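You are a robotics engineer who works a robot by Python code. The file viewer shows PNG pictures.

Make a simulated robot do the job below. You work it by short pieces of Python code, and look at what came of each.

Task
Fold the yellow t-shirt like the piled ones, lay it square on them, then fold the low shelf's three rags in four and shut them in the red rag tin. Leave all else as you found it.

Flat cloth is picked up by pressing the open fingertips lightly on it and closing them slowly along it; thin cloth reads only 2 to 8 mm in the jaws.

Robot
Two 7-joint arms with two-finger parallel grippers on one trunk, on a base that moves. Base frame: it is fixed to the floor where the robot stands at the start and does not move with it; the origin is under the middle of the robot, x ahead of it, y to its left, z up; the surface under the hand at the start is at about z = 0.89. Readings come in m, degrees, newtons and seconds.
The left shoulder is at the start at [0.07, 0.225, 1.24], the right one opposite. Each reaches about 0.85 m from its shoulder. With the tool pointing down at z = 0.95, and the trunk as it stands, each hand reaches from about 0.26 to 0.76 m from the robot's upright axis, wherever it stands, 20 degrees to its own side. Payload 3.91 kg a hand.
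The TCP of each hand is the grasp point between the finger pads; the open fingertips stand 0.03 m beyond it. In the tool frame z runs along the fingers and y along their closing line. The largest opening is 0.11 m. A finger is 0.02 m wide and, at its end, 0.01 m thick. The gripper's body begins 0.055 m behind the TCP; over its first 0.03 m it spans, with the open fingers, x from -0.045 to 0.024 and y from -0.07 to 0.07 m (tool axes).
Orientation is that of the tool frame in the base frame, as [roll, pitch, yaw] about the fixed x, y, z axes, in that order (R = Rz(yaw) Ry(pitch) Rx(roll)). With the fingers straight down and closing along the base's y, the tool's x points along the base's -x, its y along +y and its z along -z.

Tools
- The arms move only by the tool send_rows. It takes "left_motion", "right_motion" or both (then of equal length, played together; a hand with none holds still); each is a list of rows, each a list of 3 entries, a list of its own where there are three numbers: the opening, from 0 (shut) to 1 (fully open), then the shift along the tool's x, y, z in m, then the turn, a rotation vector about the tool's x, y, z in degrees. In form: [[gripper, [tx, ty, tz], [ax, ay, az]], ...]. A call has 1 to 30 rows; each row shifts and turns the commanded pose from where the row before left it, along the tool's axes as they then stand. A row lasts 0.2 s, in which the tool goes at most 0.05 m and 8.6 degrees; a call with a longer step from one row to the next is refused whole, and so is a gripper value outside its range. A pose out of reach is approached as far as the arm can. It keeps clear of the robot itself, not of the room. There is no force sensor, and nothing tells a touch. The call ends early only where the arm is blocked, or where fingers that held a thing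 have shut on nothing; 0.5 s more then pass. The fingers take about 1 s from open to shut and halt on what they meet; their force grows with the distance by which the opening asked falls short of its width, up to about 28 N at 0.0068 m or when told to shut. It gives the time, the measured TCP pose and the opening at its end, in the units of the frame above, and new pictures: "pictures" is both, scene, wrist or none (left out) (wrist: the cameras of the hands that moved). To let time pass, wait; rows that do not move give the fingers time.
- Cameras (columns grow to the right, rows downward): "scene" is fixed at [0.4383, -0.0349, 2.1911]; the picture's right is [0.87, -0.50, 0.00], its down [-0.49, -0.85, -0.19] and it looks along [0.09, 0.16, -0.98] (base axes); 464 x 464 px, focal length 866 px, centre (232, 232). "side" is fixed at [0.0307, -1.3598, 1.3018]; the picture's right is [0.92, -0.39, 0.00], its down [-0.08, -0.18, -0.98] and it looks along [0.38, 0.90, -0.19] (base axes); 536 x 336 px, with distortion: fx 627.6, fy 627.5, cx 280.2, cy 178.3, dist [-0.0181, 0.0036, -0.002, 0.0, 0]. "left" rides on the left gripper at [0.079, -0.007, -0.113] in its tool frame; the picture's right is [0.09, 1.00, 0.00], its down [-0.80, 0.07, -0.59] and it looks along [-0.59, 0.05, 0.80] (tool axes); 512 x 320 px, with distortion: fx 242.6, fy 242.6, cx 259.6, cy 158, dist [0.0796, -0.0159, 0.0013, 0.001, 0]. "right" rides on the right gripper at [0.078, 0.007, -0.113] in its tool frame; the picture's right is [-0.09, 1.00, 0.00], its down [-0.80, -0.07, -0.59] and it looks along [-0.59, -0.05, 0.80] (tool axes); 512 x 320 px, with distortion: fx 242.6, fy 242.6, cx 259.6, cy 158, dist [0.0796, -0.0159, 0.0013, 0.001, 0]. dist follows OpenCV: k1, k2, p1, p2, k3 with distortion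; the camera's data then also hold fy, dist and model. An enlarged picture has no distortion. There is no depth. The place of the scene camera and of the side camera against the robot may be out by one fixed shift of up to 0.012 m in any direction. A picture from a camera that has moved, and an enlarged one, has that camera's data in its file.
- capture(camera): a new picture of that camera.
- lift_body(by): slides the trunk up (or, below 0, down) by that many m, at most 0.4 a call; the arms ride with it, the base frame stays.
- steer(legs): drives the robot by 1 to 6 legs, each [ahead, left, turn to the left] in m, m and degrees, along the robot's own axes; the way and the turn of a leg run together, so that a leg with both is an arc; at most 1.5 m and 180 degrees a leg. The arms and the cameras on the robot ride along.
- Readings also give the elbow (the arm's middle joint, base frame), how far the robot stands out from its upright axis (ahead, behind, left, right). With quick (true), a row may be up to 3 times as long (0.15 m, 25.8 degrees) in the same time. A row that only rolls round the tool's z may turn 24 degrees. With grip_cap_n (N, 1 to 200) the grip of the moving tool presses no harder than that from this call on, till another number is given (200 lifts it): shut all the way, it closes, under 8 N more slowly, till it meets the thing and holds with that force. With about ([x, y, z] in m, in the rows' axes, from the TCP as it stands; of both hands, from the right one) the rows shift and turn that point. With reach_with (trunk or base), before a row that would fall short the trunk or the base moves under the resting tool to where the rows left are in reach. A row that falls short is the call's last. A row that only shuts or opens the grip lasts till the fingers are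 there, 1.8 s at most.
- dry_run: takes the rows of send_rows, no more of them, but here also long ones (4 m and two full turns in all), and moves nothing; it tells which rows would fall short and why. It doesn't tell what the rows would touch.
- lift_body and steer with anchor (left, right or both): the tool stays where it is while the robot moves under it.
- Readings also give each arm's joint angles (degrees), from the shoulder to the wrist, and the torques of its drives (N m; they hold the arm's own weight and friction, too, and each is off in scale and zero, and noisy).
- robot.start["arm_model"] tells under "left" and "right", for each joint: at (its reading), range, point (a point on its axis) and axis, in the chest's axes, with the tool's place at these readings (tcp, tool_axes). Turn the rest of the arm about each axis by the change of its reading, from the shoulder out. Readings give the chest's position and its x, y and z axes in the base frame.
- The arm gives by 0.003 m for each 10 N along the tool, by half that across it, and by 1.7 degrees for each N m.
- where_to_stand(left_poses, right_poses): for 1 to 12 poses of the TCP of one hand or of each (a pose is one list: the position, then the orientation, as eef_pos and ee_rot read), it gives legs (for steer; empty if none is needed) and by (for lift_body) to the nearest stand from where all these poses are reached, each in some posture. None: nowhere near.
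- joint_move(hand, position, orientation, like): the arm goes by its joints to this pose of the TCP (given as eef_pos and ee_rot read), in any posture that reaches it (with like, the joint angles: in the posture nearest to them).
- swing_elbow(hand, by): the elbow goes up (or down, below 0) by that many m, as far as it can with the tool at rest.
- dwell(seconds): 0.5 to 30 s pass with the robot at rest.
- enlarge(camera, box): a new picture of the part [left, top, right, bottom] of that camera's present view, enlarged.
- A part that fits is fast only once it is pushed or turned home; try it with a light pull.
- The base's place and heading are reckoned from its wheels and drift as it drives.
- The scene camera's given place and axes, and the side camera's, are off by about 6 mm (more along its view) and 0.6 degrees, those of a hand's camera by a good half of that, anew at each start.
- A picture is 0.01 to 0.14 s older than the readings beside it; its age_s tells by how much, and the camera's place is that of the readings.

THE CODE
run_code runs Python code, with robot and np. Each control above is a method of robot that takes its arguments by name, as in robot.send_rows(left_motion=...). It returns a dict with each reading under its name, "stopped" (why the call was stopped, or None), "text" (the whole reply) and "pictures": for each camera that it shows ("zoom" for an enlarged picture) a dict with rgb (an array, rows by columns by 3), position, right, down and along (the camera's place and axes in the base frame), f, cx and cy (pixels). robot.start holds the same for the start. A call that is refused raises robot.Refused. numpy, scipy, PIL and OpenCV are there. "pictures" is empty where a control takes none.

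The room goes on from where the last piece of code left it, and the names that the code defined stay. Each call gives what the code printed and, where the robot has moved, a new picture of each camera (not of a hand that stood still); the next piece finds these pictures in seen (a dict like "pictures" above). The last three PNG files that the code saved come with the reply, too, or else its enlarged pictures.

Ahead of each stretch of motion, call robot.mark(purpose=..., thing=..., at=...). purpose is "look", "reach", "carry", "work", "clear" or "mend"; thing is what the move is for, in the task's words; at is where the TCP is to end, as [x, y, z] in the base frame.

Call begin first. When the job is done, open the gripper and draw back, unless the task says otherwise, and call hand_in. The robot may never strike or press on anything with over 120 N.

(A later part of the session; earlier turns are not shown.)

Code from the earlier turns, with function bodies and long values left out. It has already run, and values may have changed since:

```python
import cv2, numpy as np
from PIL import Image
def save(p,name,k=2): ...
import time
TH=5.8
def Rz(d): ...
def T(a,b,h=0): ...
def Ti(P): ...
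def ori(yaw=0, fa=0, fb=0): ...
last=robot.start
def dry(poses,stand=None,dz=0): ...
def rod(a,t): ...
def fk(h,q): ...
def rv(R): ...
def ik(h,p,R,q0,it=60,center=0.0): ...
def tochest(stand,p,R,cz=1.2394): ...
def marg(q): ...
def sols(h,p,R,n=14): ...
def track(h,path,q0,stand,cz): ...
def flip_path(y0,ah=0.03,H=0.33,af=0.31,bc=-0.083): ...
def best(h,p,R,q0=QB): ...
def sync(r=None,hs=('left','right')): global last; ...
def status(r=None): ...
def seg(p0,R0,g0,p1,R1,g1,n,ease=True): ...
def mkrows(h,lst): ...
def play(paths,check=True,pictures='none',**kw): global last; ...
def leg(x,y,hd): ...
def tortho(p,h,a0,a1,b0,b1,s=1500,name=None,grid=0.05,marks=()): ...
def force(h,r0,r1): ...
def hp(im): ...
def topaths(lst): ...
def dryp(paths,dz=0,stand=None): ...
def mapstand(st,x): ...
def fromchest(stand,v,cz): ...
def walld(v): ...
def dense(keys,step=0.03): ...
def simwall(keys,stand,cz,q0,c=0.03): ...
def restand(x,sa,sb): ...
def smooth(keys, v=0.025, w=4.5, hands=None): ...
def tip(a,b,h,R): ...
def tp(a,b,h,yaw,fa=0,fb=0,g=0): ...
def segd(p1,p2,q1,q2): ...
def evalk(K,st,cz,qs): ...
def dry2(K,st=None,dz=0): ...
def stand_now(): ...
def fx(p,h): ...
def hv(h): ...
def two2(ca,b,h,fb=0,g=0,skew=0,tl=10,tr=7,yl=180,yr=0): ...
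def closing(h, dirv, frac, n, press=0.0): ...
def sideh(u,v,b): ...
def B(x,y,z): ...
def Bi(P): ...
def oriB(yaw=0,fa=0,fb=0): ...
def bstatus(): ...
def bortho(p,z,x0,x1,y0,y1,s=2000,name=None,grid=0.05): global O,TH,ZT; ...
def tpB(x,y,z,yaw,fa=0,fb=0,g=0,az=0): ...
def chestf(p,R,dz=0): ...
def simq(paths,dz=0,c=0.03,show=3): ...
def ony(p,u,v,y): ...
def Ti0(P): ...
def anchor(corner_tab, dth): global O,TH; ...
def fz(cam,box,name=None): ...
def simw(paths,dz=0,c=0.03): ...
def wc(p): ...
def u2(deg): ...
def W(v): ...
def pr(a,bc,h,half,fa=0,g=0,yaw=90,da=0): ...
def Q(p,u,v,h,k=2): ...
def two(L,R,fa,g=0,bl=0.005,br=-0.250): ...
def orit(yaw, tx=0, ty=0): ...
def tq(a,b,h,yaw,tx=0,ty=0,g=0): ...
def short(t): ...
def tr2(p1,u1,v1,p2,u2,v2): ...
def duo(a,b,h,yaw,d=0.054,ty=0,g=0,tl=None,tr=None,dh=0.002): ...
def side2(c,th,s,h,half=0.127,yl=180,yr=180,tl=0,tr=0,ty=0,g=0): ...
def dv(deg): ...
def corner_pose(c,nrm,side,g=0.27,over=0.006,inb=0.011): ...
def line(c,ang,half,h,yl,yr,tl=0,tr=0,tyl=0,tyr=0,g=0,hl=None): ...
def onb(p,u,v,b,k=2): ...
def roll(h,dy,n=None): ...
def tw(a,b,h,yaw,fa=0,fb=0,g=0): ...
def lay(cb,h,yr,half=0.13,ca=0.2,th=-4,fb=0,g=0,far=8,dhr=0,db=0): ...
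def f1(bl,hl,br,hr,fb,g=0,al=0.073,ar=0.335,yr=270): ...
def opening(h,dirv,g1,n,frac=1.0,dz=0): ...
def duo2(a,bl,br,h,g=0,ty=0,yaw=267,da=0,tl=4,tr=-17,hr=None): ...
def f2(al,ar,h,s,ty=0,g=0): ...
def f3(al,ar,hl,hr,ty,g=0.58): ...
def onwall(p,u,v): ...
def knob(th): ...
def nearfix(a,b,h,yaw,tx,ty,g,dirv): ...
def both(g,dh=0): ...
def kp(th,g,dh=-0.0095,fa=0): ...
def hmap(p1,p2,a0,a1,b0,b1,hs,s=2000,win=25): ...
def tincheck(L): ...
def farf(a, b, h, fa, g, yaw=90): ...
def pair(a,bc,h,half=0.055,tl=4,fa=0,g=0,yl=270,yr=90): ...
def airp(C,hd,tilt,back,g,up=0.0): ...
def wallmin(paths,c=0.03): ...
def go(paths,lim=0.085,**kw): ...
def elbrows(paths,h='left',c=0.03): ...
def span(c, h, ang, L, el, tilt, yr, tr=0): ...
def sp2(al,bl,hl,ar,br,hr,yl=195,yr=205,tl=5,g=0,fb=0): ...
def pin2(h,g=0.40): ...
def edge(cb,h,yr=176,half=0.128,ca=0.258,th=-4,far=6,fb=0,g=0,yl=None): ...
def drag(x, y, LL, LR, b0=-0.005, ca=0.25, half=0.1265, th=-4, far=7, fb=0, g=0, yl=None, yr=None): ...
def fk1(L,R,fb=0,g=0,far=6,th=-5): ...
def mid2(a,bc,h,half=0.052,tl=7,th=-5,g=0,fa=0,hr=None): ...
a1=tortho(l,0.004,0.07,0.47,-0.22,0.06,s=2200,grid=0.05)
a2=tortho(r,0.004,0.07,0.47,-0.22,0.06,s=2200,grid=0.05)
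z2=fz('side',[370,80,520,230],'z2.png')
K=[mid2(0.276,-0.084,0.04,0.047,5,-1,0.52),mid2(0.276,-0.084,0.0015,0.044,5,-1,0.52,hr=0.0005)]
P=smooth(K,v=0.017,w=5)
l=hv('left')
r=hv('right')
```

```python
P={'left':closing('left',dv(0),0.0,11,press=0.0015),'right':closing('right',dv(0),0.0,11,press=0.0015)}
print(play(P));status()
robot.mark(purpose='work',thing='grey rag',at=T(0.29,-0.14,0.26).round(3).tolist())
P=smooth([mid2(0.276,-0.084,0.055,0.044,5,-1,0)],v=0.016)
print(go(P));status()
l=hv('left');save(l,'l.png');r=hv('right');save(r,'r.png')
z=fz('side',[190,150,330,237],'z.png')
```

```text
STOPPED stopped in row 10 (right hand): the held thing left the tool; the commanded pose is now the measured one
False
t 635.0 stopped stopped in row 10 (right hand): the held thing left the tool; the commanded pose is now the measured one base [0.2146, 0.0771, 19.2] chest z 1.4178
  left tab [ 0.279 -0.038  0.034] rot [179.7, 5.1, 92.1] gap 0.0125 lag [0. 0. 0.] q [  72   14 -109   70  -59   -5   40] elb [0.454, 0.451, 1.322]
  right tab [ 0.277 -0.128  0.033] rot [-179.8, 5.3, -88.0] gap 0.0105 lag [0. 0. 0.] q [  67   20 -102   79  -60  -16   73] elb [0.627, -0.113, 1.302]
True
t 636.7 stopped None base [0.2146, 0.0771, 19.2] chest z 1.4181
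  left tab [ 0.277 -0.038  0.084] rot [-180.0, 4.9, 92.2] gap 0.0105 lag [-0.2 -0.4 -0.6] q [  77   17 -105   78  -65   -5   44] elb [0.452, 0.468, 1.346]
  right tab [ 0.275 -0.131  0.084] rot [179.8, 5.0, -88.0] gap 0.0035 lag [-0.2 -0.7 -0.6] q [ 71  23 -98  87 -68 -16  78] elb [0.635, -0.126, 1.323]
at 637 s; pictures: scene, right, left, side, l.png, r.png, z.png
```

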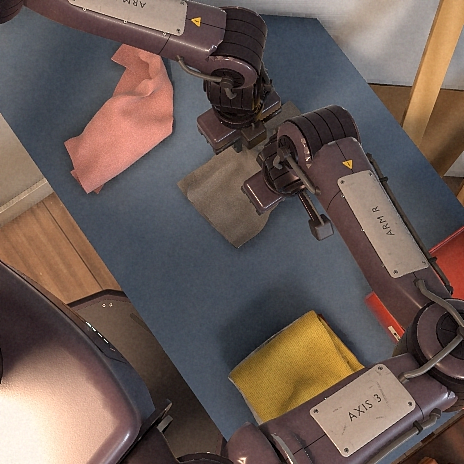

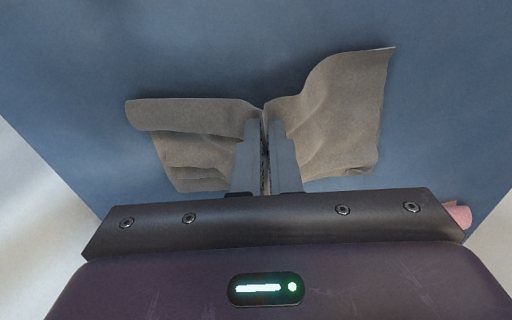

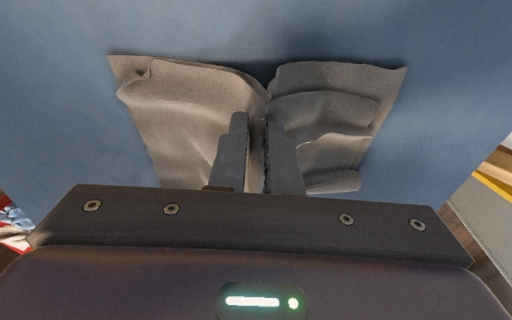

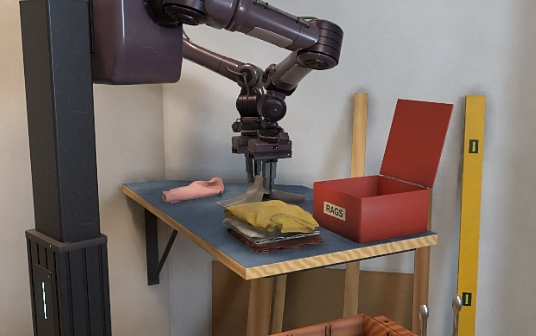

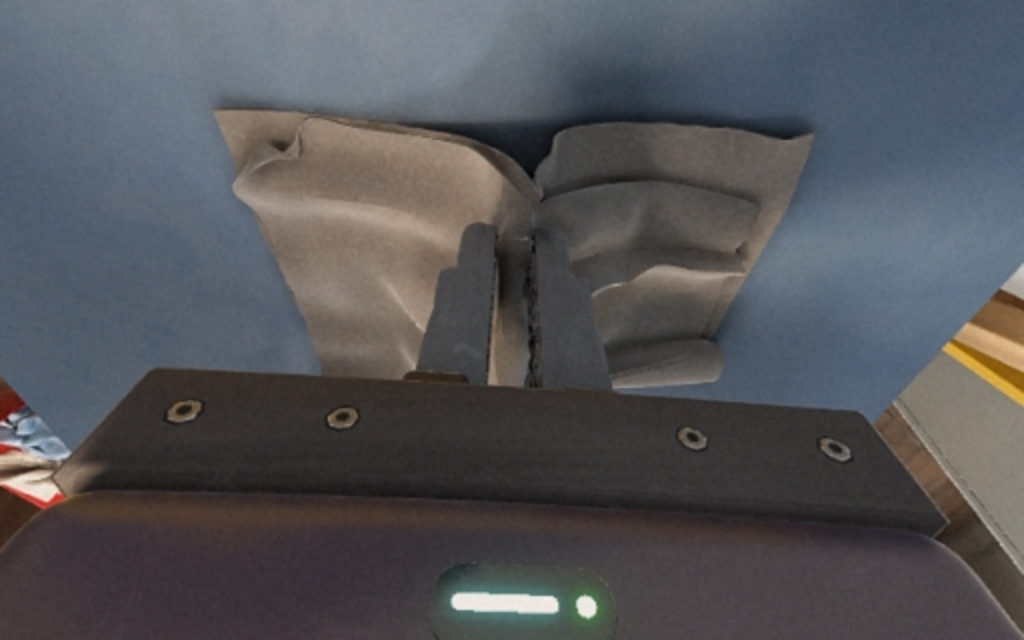

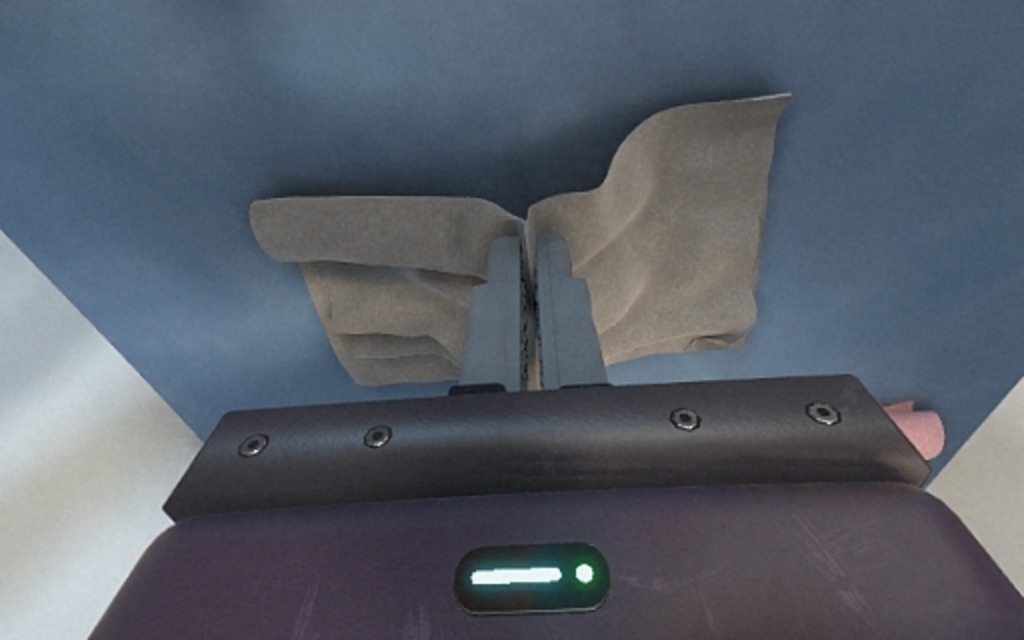

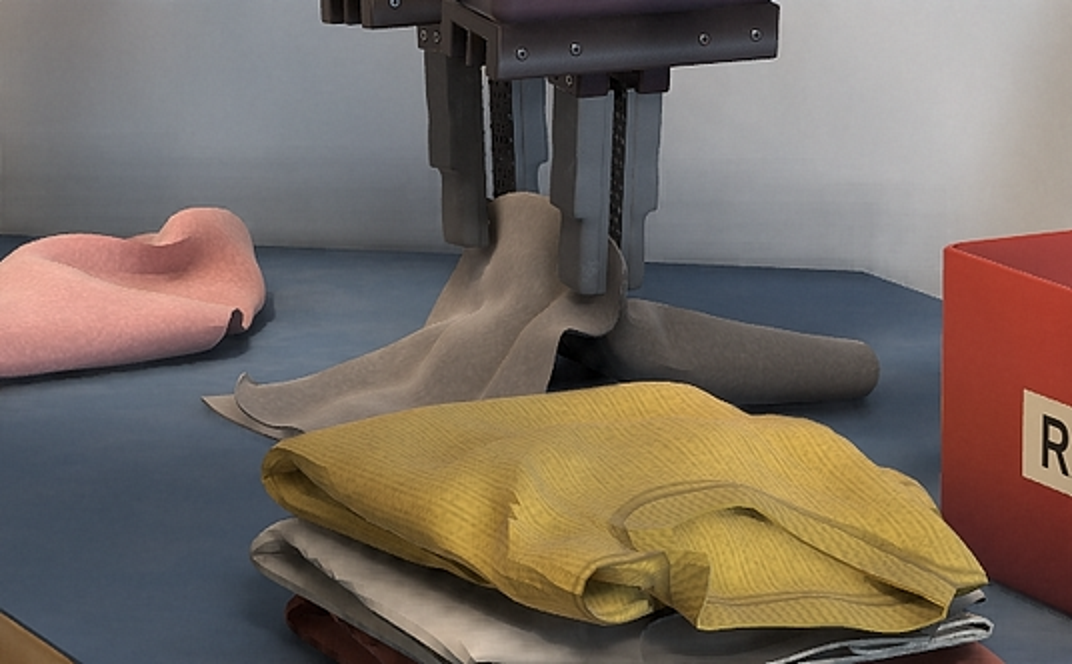

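```python
K=[mid2(0.28,-0.086,0.15,0.044,5,-1,0),mid2(0.29,-0.10,0.25,0.044,5,3,0)]
P=smooth(K,v=0.022)
print(go(P));status()
time.sleep(1)
l=hv('left');save(l,'l.png');r=hv('right');save(r,'r.png')
z=fz('side',[220,100,340,175],'z.png')
```

```text
True
t 639.3 stopped None base [0.2146, 0.0771, 19.2] chest z 1.4179
  left tab [ 0.288 -0.054  0.28 ] rot [-180.0, 4.9, 96.0] gap 0.0101 lag [ 0.2 -0.9 -0.4] q [ 108   17 -110   93  -70   18   64] elb [0.45, 0.465, 1.5]
  right tab [ 0.293 -0.148  0.28 ] rot [179.7, 4.9, -84.0] gap 0.0035 lag [ 0.2 -1.  -0.3] q [ 108   28 -108  104  -72   13   89] elb [0.639, -0.147, 1.495]
at 640 s; pictures: scene, right, left, side, l.png, r.png, z.png
```

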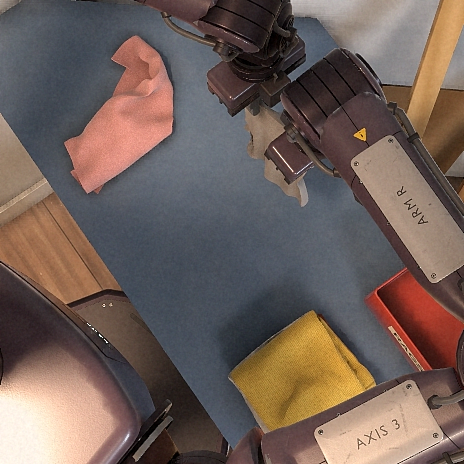

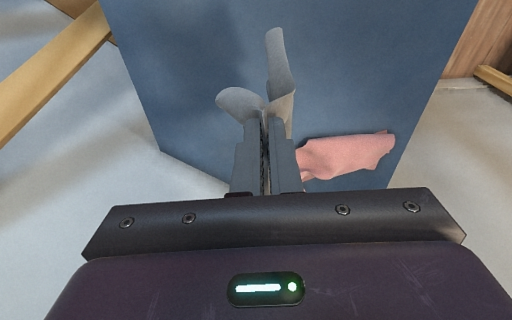

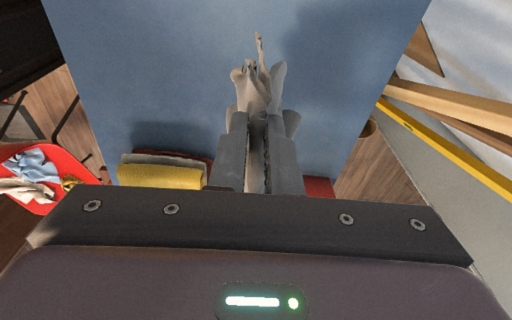

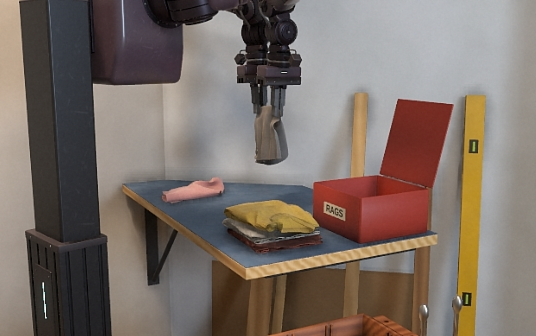

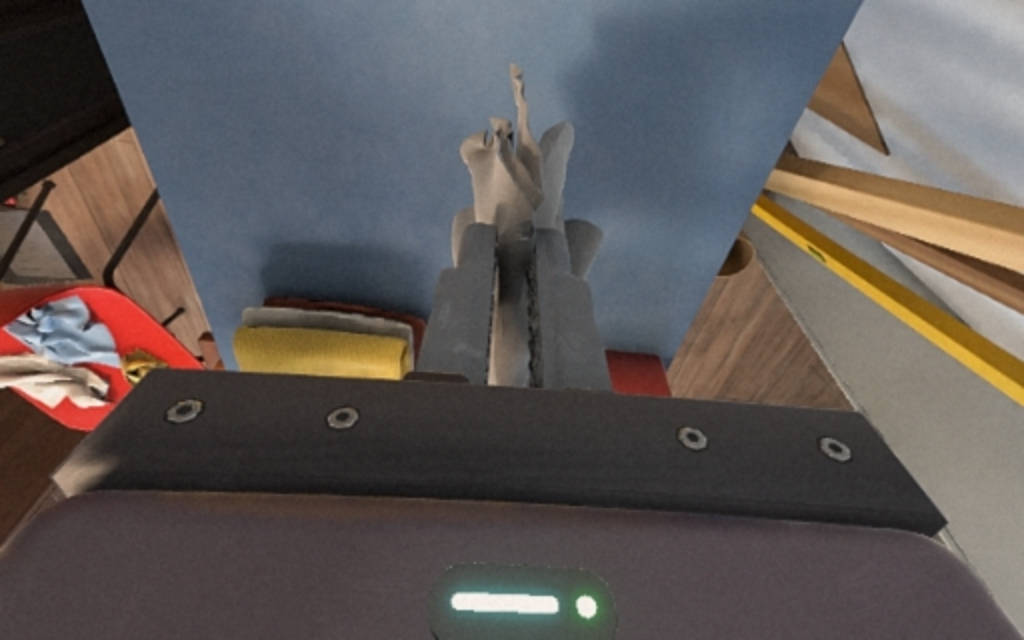

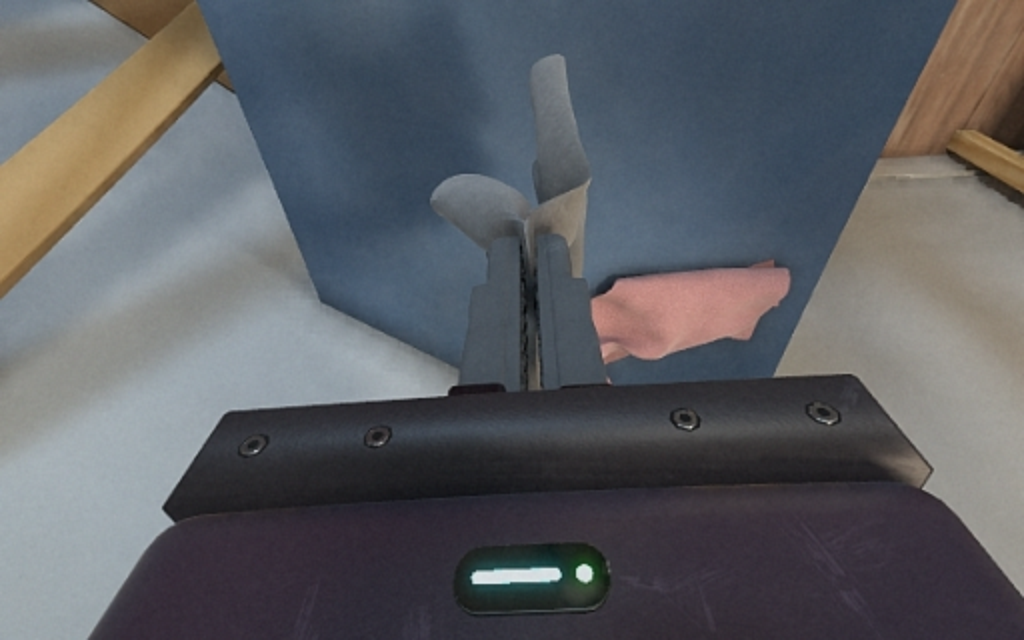

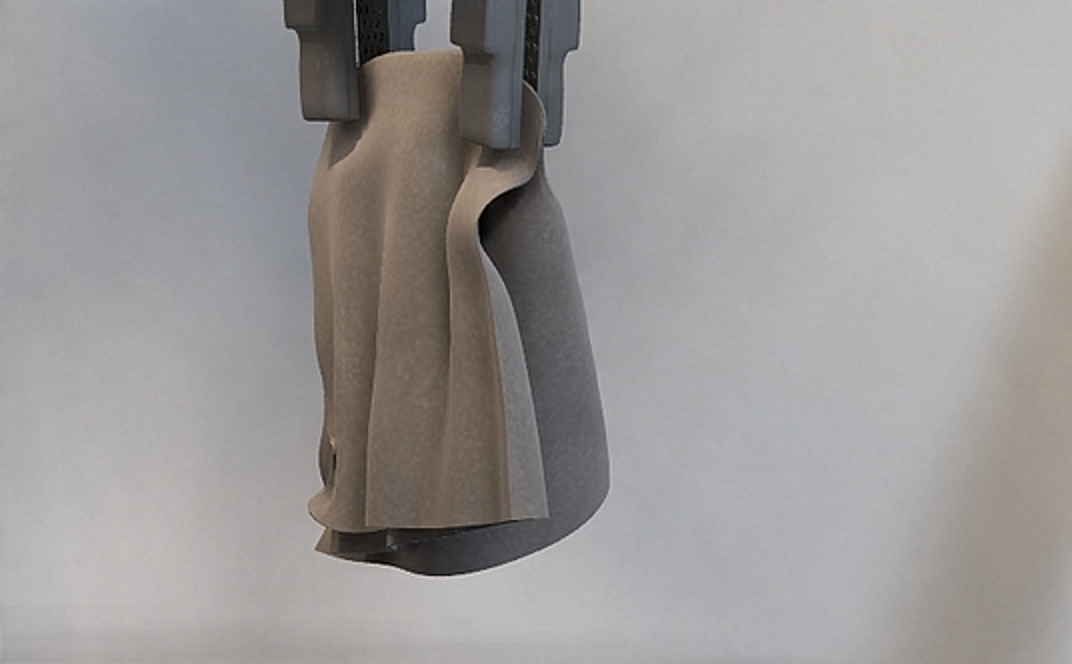

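```python
print(tr2(r,548,56,z,548-22,518+8),tr2(l,515,66,z,315-22,550+8))
robot.mark(purpose='carry',thing='grey rag',at=T(0.345,-0.43,0.06).round(3).tolist())
STAND_F=list(last['robot x, y, heading'])
rr=robot.steer(legs=[[0,0,-31]]);sync(rr);status();print(stand_now())
l=hv('left');save(l,'l.png');r=hv('right');save(r,'r.png')
```

```text
(array([ 0.283, -0.181,  0.142]), [0.0027, 0.0027]) (array([ 0.282, -0.037,  0.111]), [0.0012, 0.0012])
t 642.0 stopped None base [0.209, 0.0766, -12.5] chest z 1.4179
  left tab [ 0.299 -0.314  0.279] rot [-180.0, 5.0, 64.8] gap 0.0105 lag [0. 0. 0.] q [ 108   17 -110   93  -70   18   64] elb [0.618, 0.285, 1.5]
  right tab [ 0.255 -0.396  0.28 ] rot [180.0, 5.2, -115.2] gap 0.0035 lag [0. 0. 0.] q [ 107   28 -108  104  -71   12   89] elb [0.4609, -0.337, 1.494]
(np.float64(-0.17619398794992508), np.float64(-0.20178053918623046), -15.7)
at 642 s; pictures: scene, right, left, side, l.png, r.png
```

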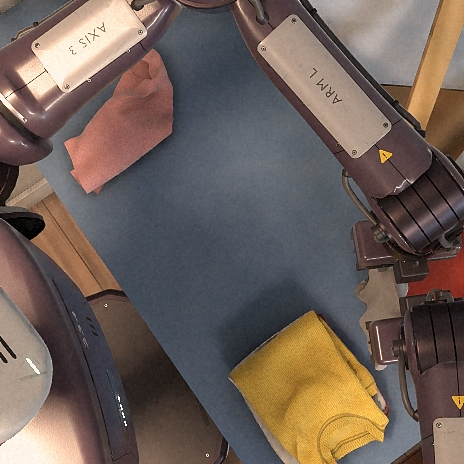

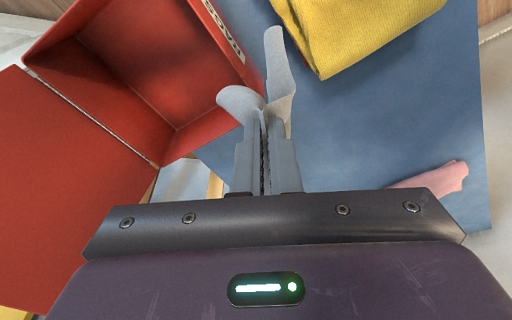

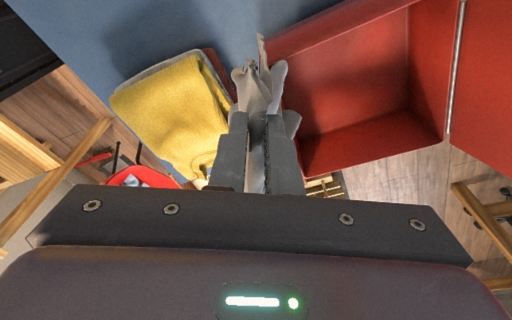

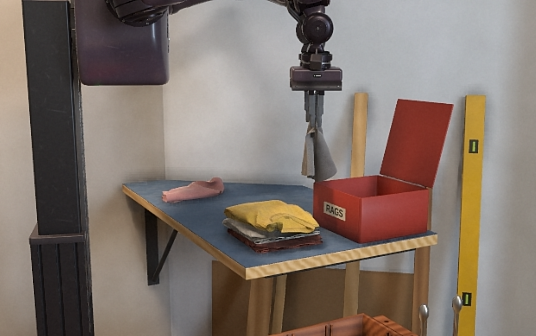

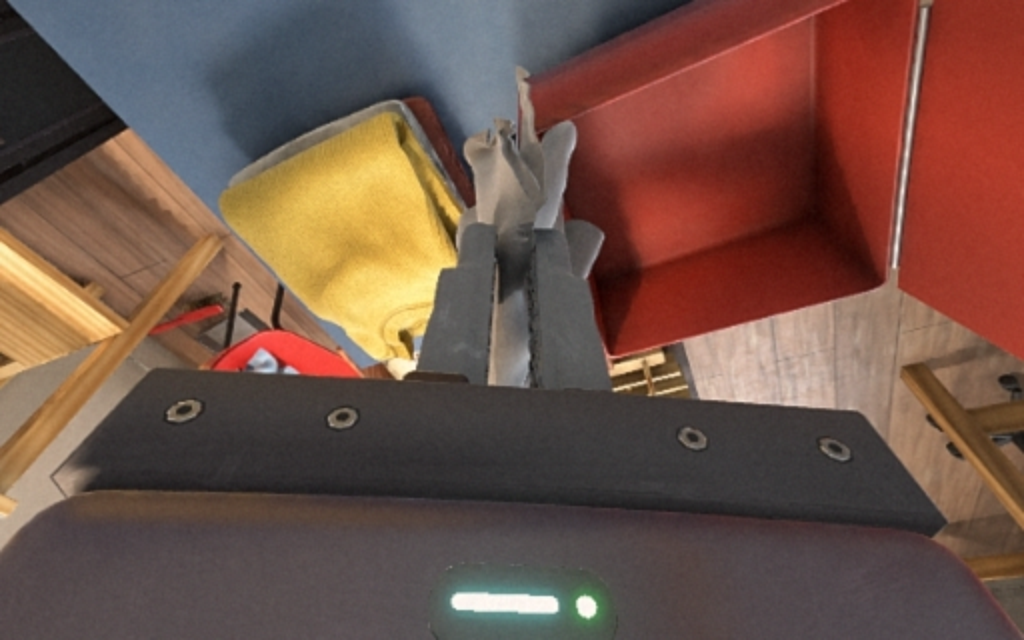

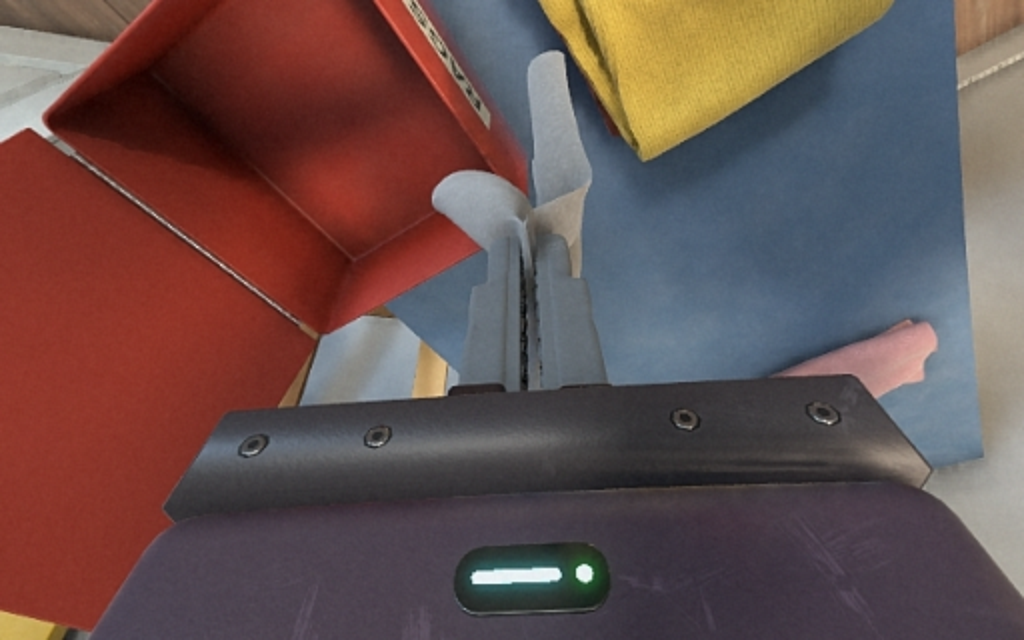

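```python
print('rim FR',Q(l,884,283,0.107),Q(r,46,120,0.107),'rim FL',Q(r,325,333,0.107),'rim NR',Q(l,608,357,0.107),'floor FL',Q(r,355,260,0.003),Q(l,815,15,0.003),'floor FR',Q(l,818,215,0.003),Q(r,150,72,0.003))
def tincheck(L,da=0,db=0):
    worst=1
    for p,R,g in L:
        xs=np.linspace(-.045,.028,5);ys=np.linspace(-.072,.072,30)
        pts=np.array([Ti(p+R@np.array([x,y,z])) for x in xs for y in ys for z in (-.055,-.07,-.085,-.11)]+[Ti(p+R@np.array([x,y,z])) for x in (.06,.1) for y in (-.025,.025) for z in (-.095,-.135)])-[da,db,0]
        din=np.minimum.reduce([pts[:,0]-0.295,0.484-pts[:,0],pts[:,1]+0.527,-0.338-pts[:,1]])
        dout=np.maximum.reduce([0.289-pts[:,0],pts[:,0]-0.489,-0.532-pts[:,1],pts[:,1]+0.333])
        dw=np.maximum(np.maximum(din,dout),0)
        dz=np.maximum(pts[:,2]-0.107,0)
        lid=(0.486+np.maximum(0,pts[:,2]-0.11)*0.25-pts[:,0])
        worst=min(worst,np.hypot(dw,dz).min(),lid.min())
    return round(worst,4)
```

```text
rim FR [ 0.48  -0.528  0.107] [ 0.472 -0.526  0.107] rim FL [ 0.474 -0.34   0.107] rim NR [ 0.286 -0.528  0.107] floor FL [ 0.479 -0.338  0.003] [ 0.482 -0.376  0.003] floor FR [ 0.482 -0.536  0.003] [ 0.478 -0.525  0.003]
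at 642 s; pictures: none, as the robot has not moved
```

```python
DA=-0.007
def tn(a,h,fa=0,g=0,th=0,bc=-0.428,half=0.044,tl=5):return mid2(a+DA,bc,h,half,tl,th,g,fa)
K=[tn(0.32,0.272,0,0,-19,-0.38),tn(0.40,0.268,5,0,-4,-0.422),tn(0.44,0.22,11),tn(0.448,0.16,15)]
K2=[tn(0.452,0.135,16),tn(0.425,0.105,12),tn(0.39,0.072,6),tn(0.35,0.036,0)]
print(short(dry2(K+K2)))
P=smooth(K,v=0.022,w=4.5)
print([tincheck(P[h],DA) for h in P],[tincheck([k[h] for k in K2],DA) for h in P])
print(go(P));status()
time.sleep(0.7)
l=hv('left');save(l,'l.png');r=hv('right');save(r,'r.png')
z=fz('side',[300,80,460,230],'z.png')
```

```text
every row is in reach
[np.float64(0.0268), np.float64(0.0268)] [np.float64(0.0112), np.float64(0.0112)]
True
t 646.5 stopped None base [0.2091, 0.0765, -12.5] chest z 1.4176
  left tab [ 0.433 -0.383  0.189] rot [164.8, 5.0, 91.8] gap 0.0101 lag [ 0.4 -2.   0.2] q [  95   -2 -120   56  -58    6   78] elb [0.614, 0.185, 1.432]
  right tab [ 0.433 -0.475  0.189] rot [-165.1, 4.9, -85.6] gap 0.0035 lag [-0.  -0.4 -0.4] q [  97   14 -123   62  -49   15   39] elb [0.505, -0.28, 1.441]
at 647 s; pictures: scene, right, left, side, l.png, r.png, z.png
```

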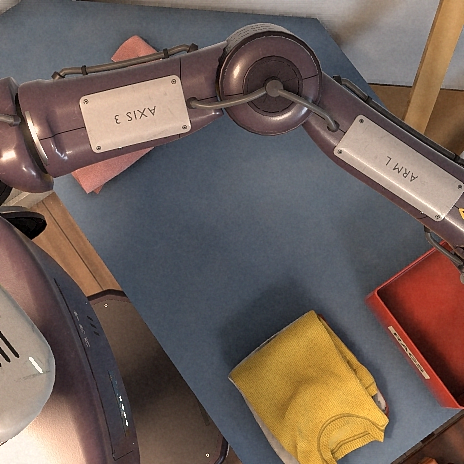

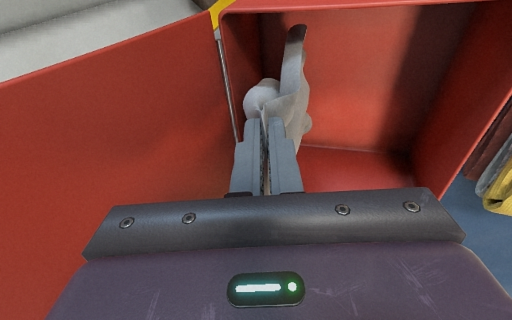

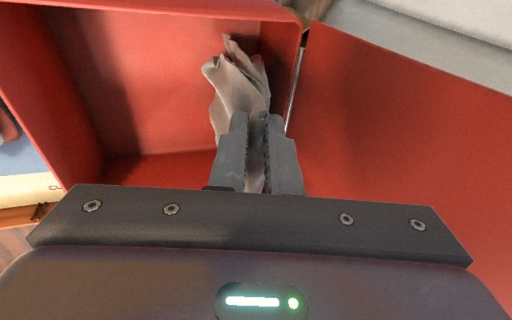

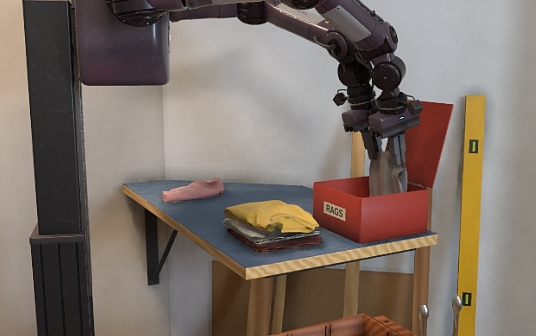

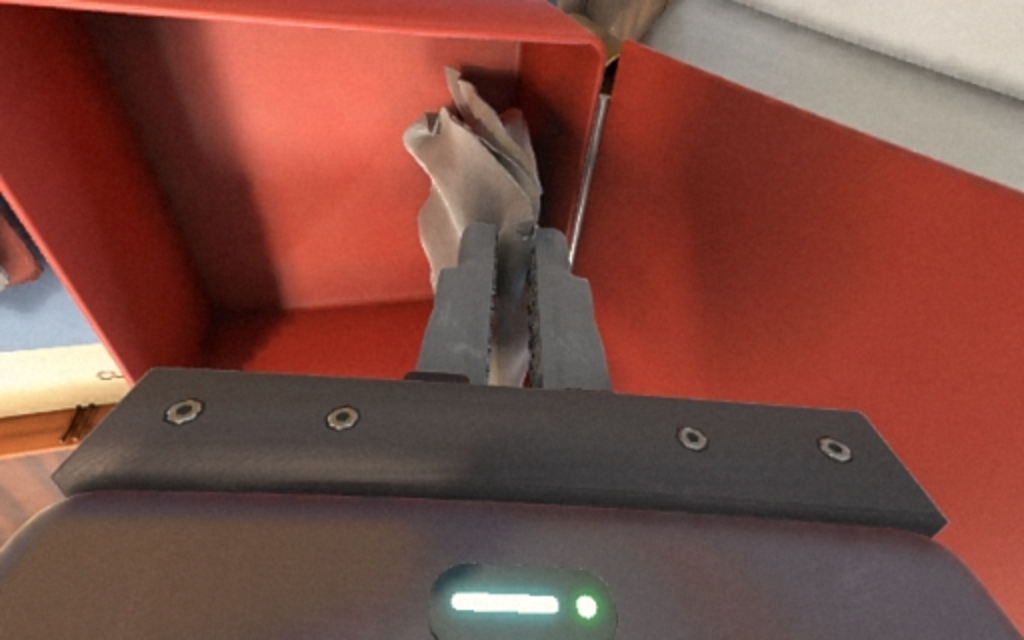

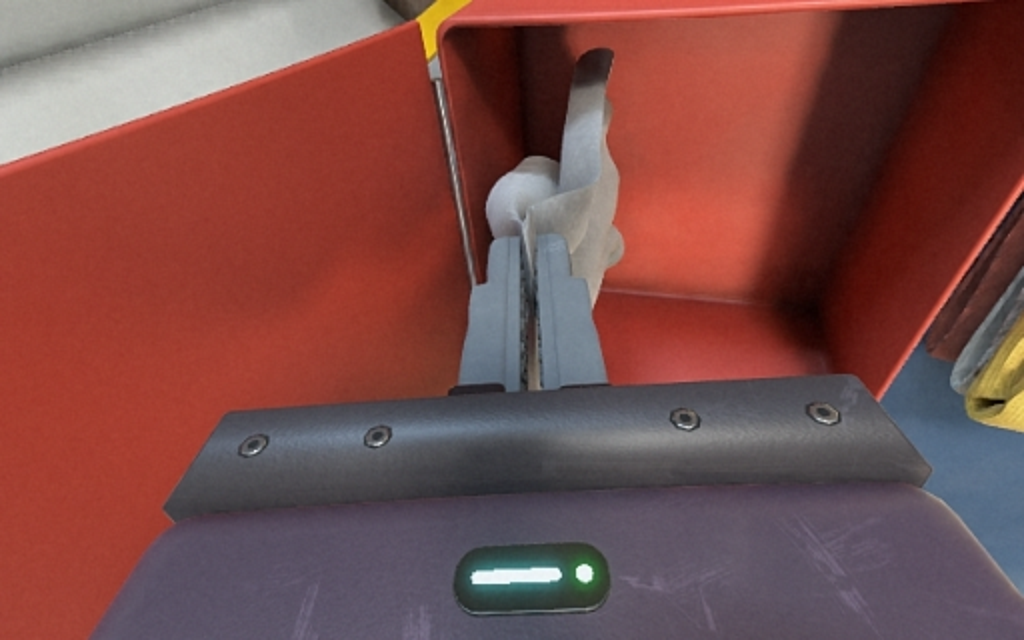

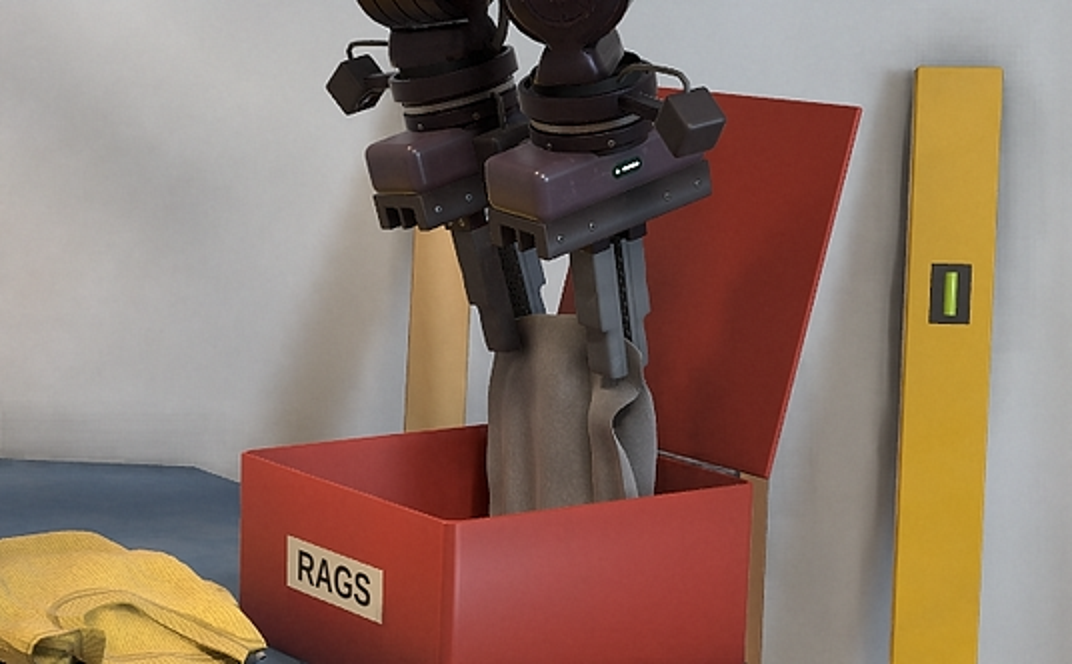

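```python
K2=[tn(0.450,0.132,15),tn(0.42,0.106,11),tn(0.383,0.072,6),tn(0.347,0.034,0)]
P=smooth(K2,v=0.016,w=4)
print([tincheck(P[h],DA) for h in P])
print(go(P));status()
time.sleep(0.5)
l=hv('left');save(l,'l.png');r=hv('right');save(r,'r.png')
```

```text
[np.float64(0.0092), np.float64(0.0092)]
True
t 650.6 stopped None base [0.2091, 0.0765, -12.5] chest z 1.4188
  left tab [ 0.34  -0.382  0.064] rot [179.9, 4.8, 93.2] gap 0.0101 lag [ 0.3 -0.7 -0.1] q [  80   -6 -121   50  -55   11   78] elb [0.602, 0.171, 1.356]
  right tab [ 0.34  -0.475  0.063] rot [179.8, 5.0, -87.0] gap 0.0035 lag [-0.4 -0.7 -0.8] q [  84   13 -125   58  -52   16   36] elb [0.505, -0.275, 1.374]
at 651 s; pictures: scene, right, left, side, l.png, r.png
```

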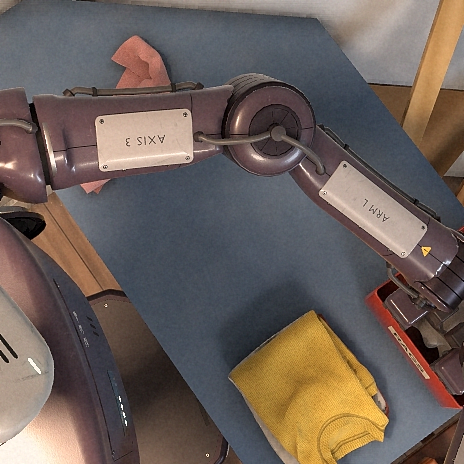

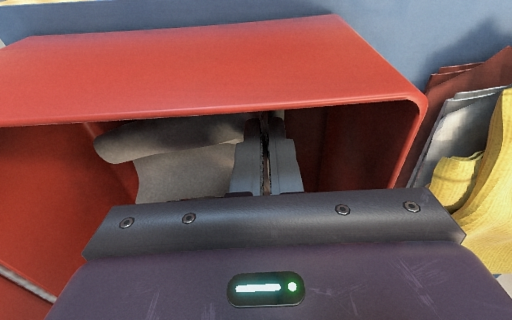

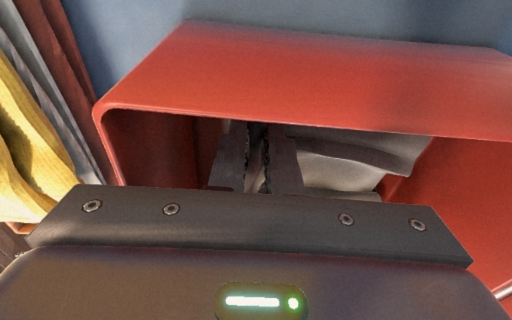

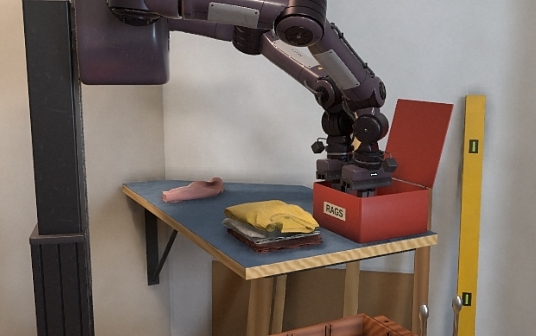

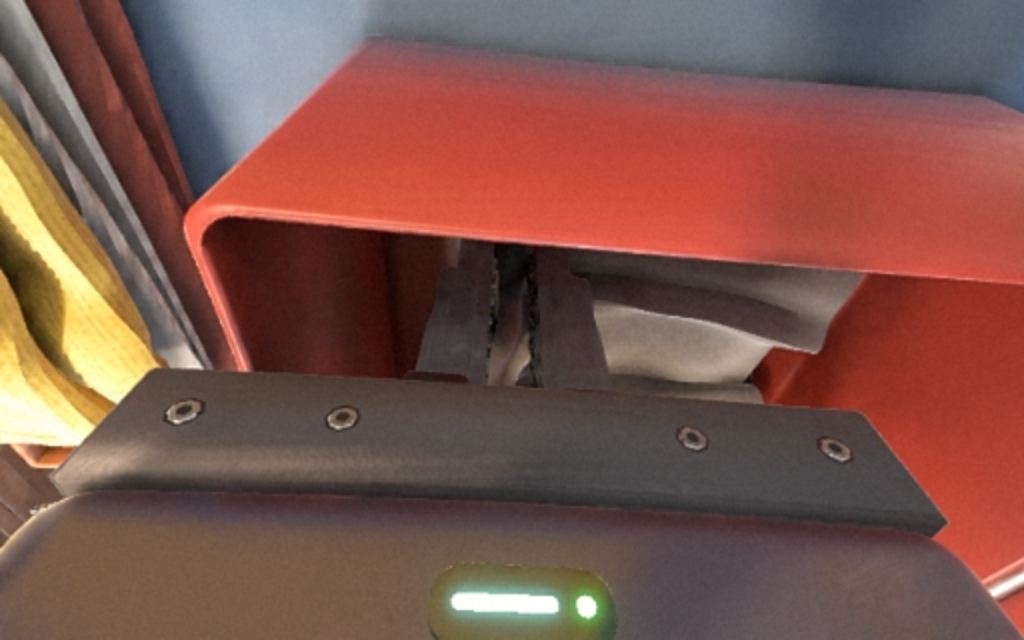

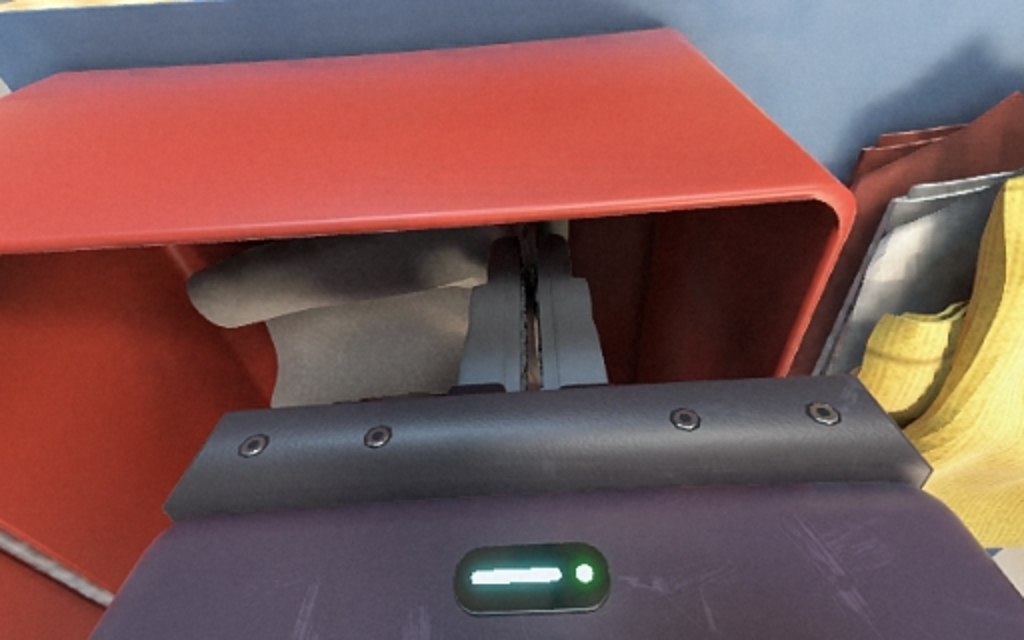

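```python
robot.mark(purpose='clear',thing='grey rag',at=T(0.35,-0.475,0.2).round(3).tolist())
L=[tn(0.346,0.034,0,0.14),tn(0.342,0.036,0,0.24),tn(0.339,0.041,0,0.30),tn(0.338,0.05,0,0.31),tn(0.338,0.062,0,0.31)]
P={h:[k[h] for k in L] for h in ('left','right')}
print(play(P))
P=smooth([tn(0.345,0.10,0,0.31,half=0.046),tn(0.36,0.16,0,0.31,half=0.055)],v=0.022)
print(go(P));status()
time.sleep(0.5)
l=hv('left');save(l,'l.png');r=hv('right');save(r,'r.png')
a1=tortho(l,0.012,0.27,0.50,-0.55,-0.32,s=2600,grid=0.05);a2=tortho(r,0.012,0.27,0.50,-0.55,-0.32,s=2600,grid=0.05)
Image.fromarray(np.hstack([a1,a2])).save('o.png')
```

```text
True
True
t 654.0 stopped None base [0.209, 0.0766, -12.5] chest z 1.4204
  left tab [ 0.353 -0.371  0.191] rot [179.8, 4.9, 93.1] gap 0.0331 lag [ 0.3 -1.   0.7] q [  94    3 -114   66  -65   14   82] elb [0.621, 0.21, 1.435]
  right tab [ 0.353 -0.486  0.19 ] rot [-179.9, 4.9, -86.9] gap 0.0328 lag [-0.3 -0.3 -0.2] q [  98   19 -121   69  -62   21   37] elb [0.495, -0.3, 1.451]
at 654 s; pictures: scene, right, left, side, l.png, r.png, o.png
```

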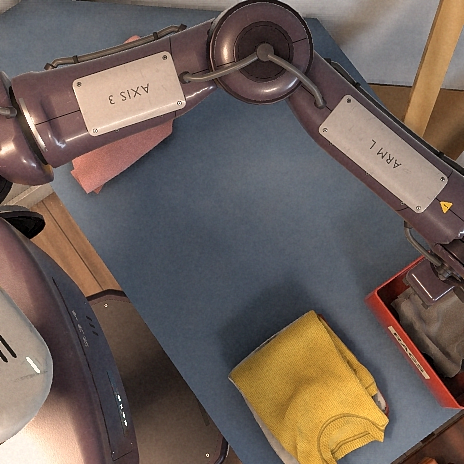

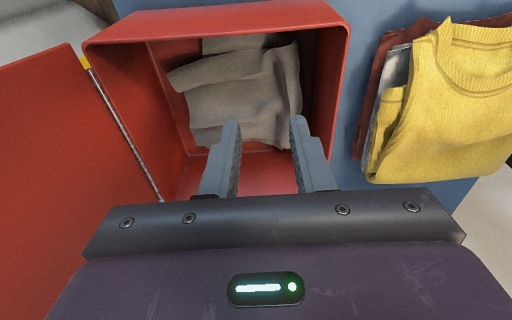

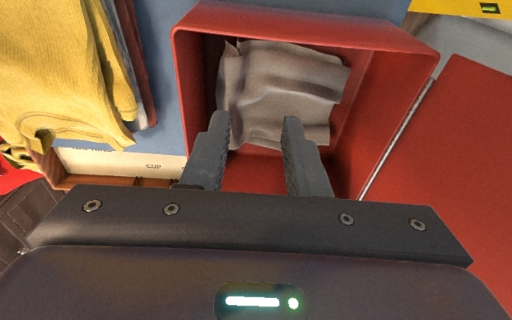

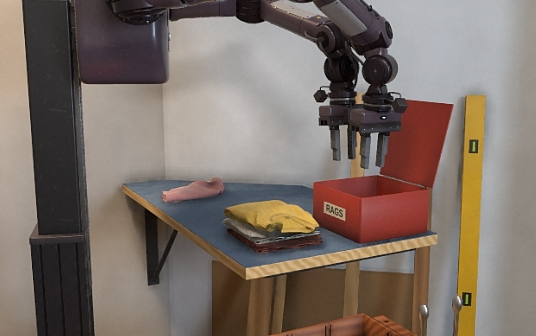

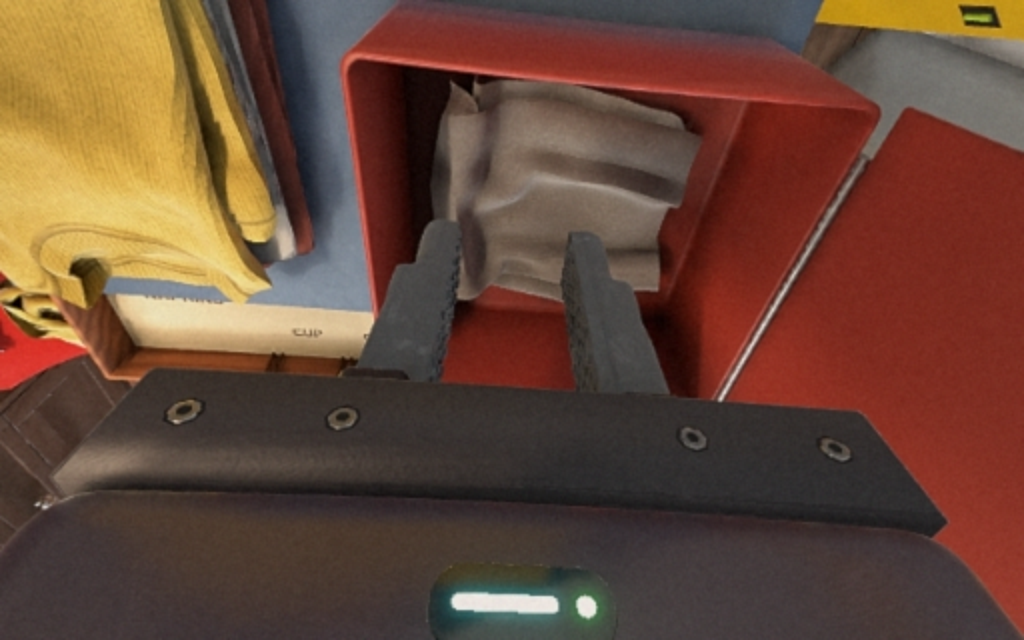

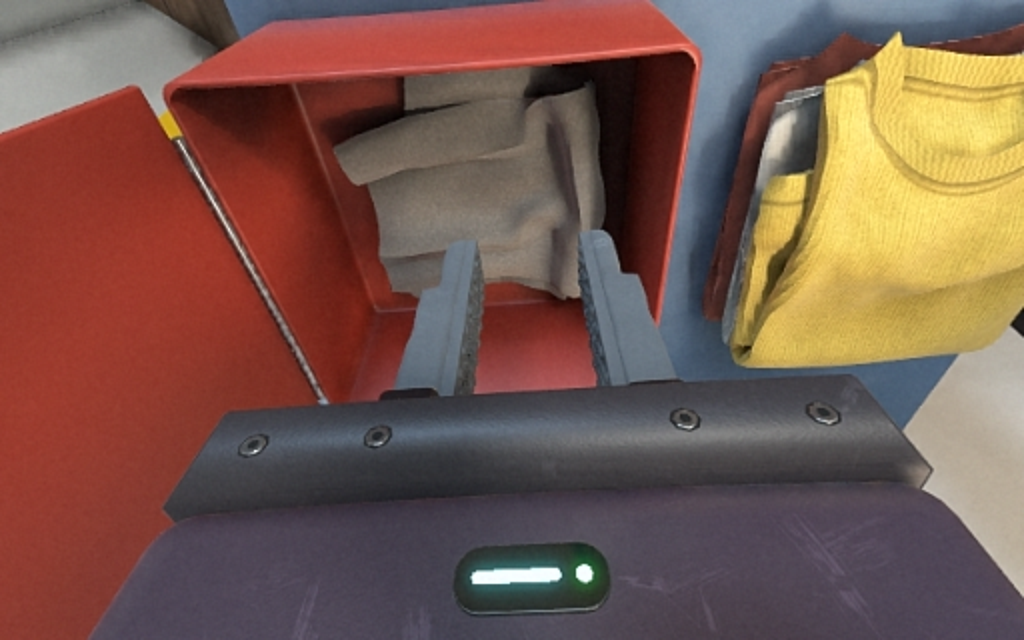

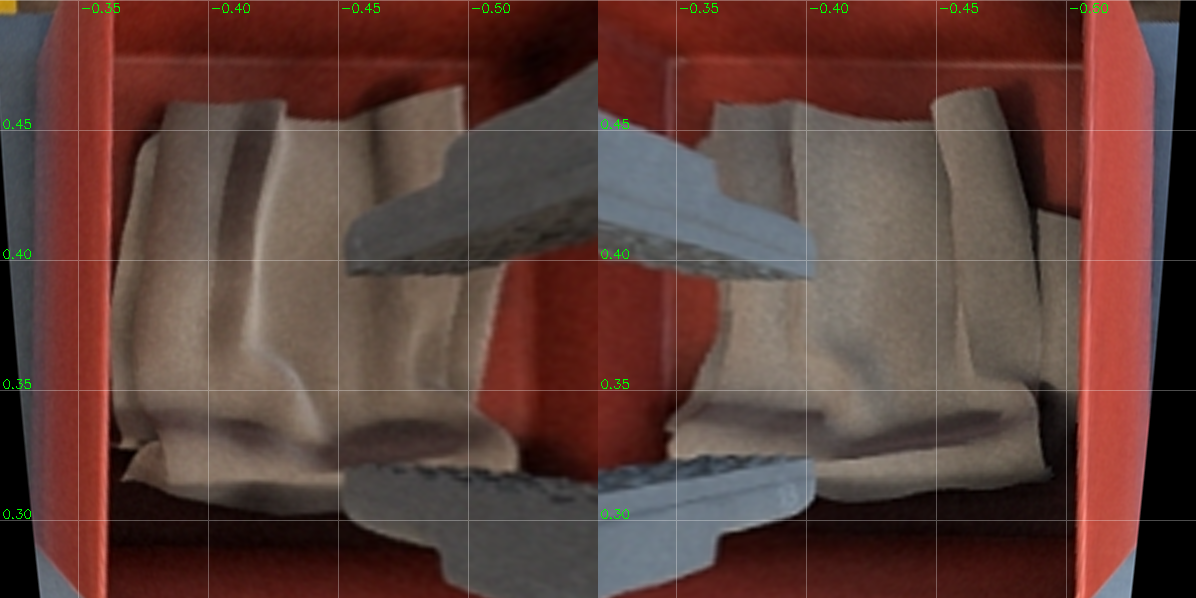

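```python
zr=fz('right',[150,20,330,160],'zr.png')
zl=fz('left',[195,25,375,160],'zl.png')
s=fz('scene',[374,275,464,385],'s.png')
print('top far right',tr2(l,660,252,r,368,183),tr2(l,660,291,r,335,148))
print('fold right',tr2(l,468,299,r,592,82),'fold left',tr2(l,450,80,r,562,299))
```

```text
top far right (array([ 0.45 , -0.454,  0.027]), [0.0033, 0.0033]) (array([ 0.457, -0.479,  0.036]), [0.0021, 0.0021])
fold right (array([ 0.324, -0.5  ,  0.035]), [0.0052, 0.0052]) fold left (array([ 0.328, -0.361,  0.032]), [0.0098, 0.0098])
at 654 s; pictures: zr.png, zl.png, s.png
```

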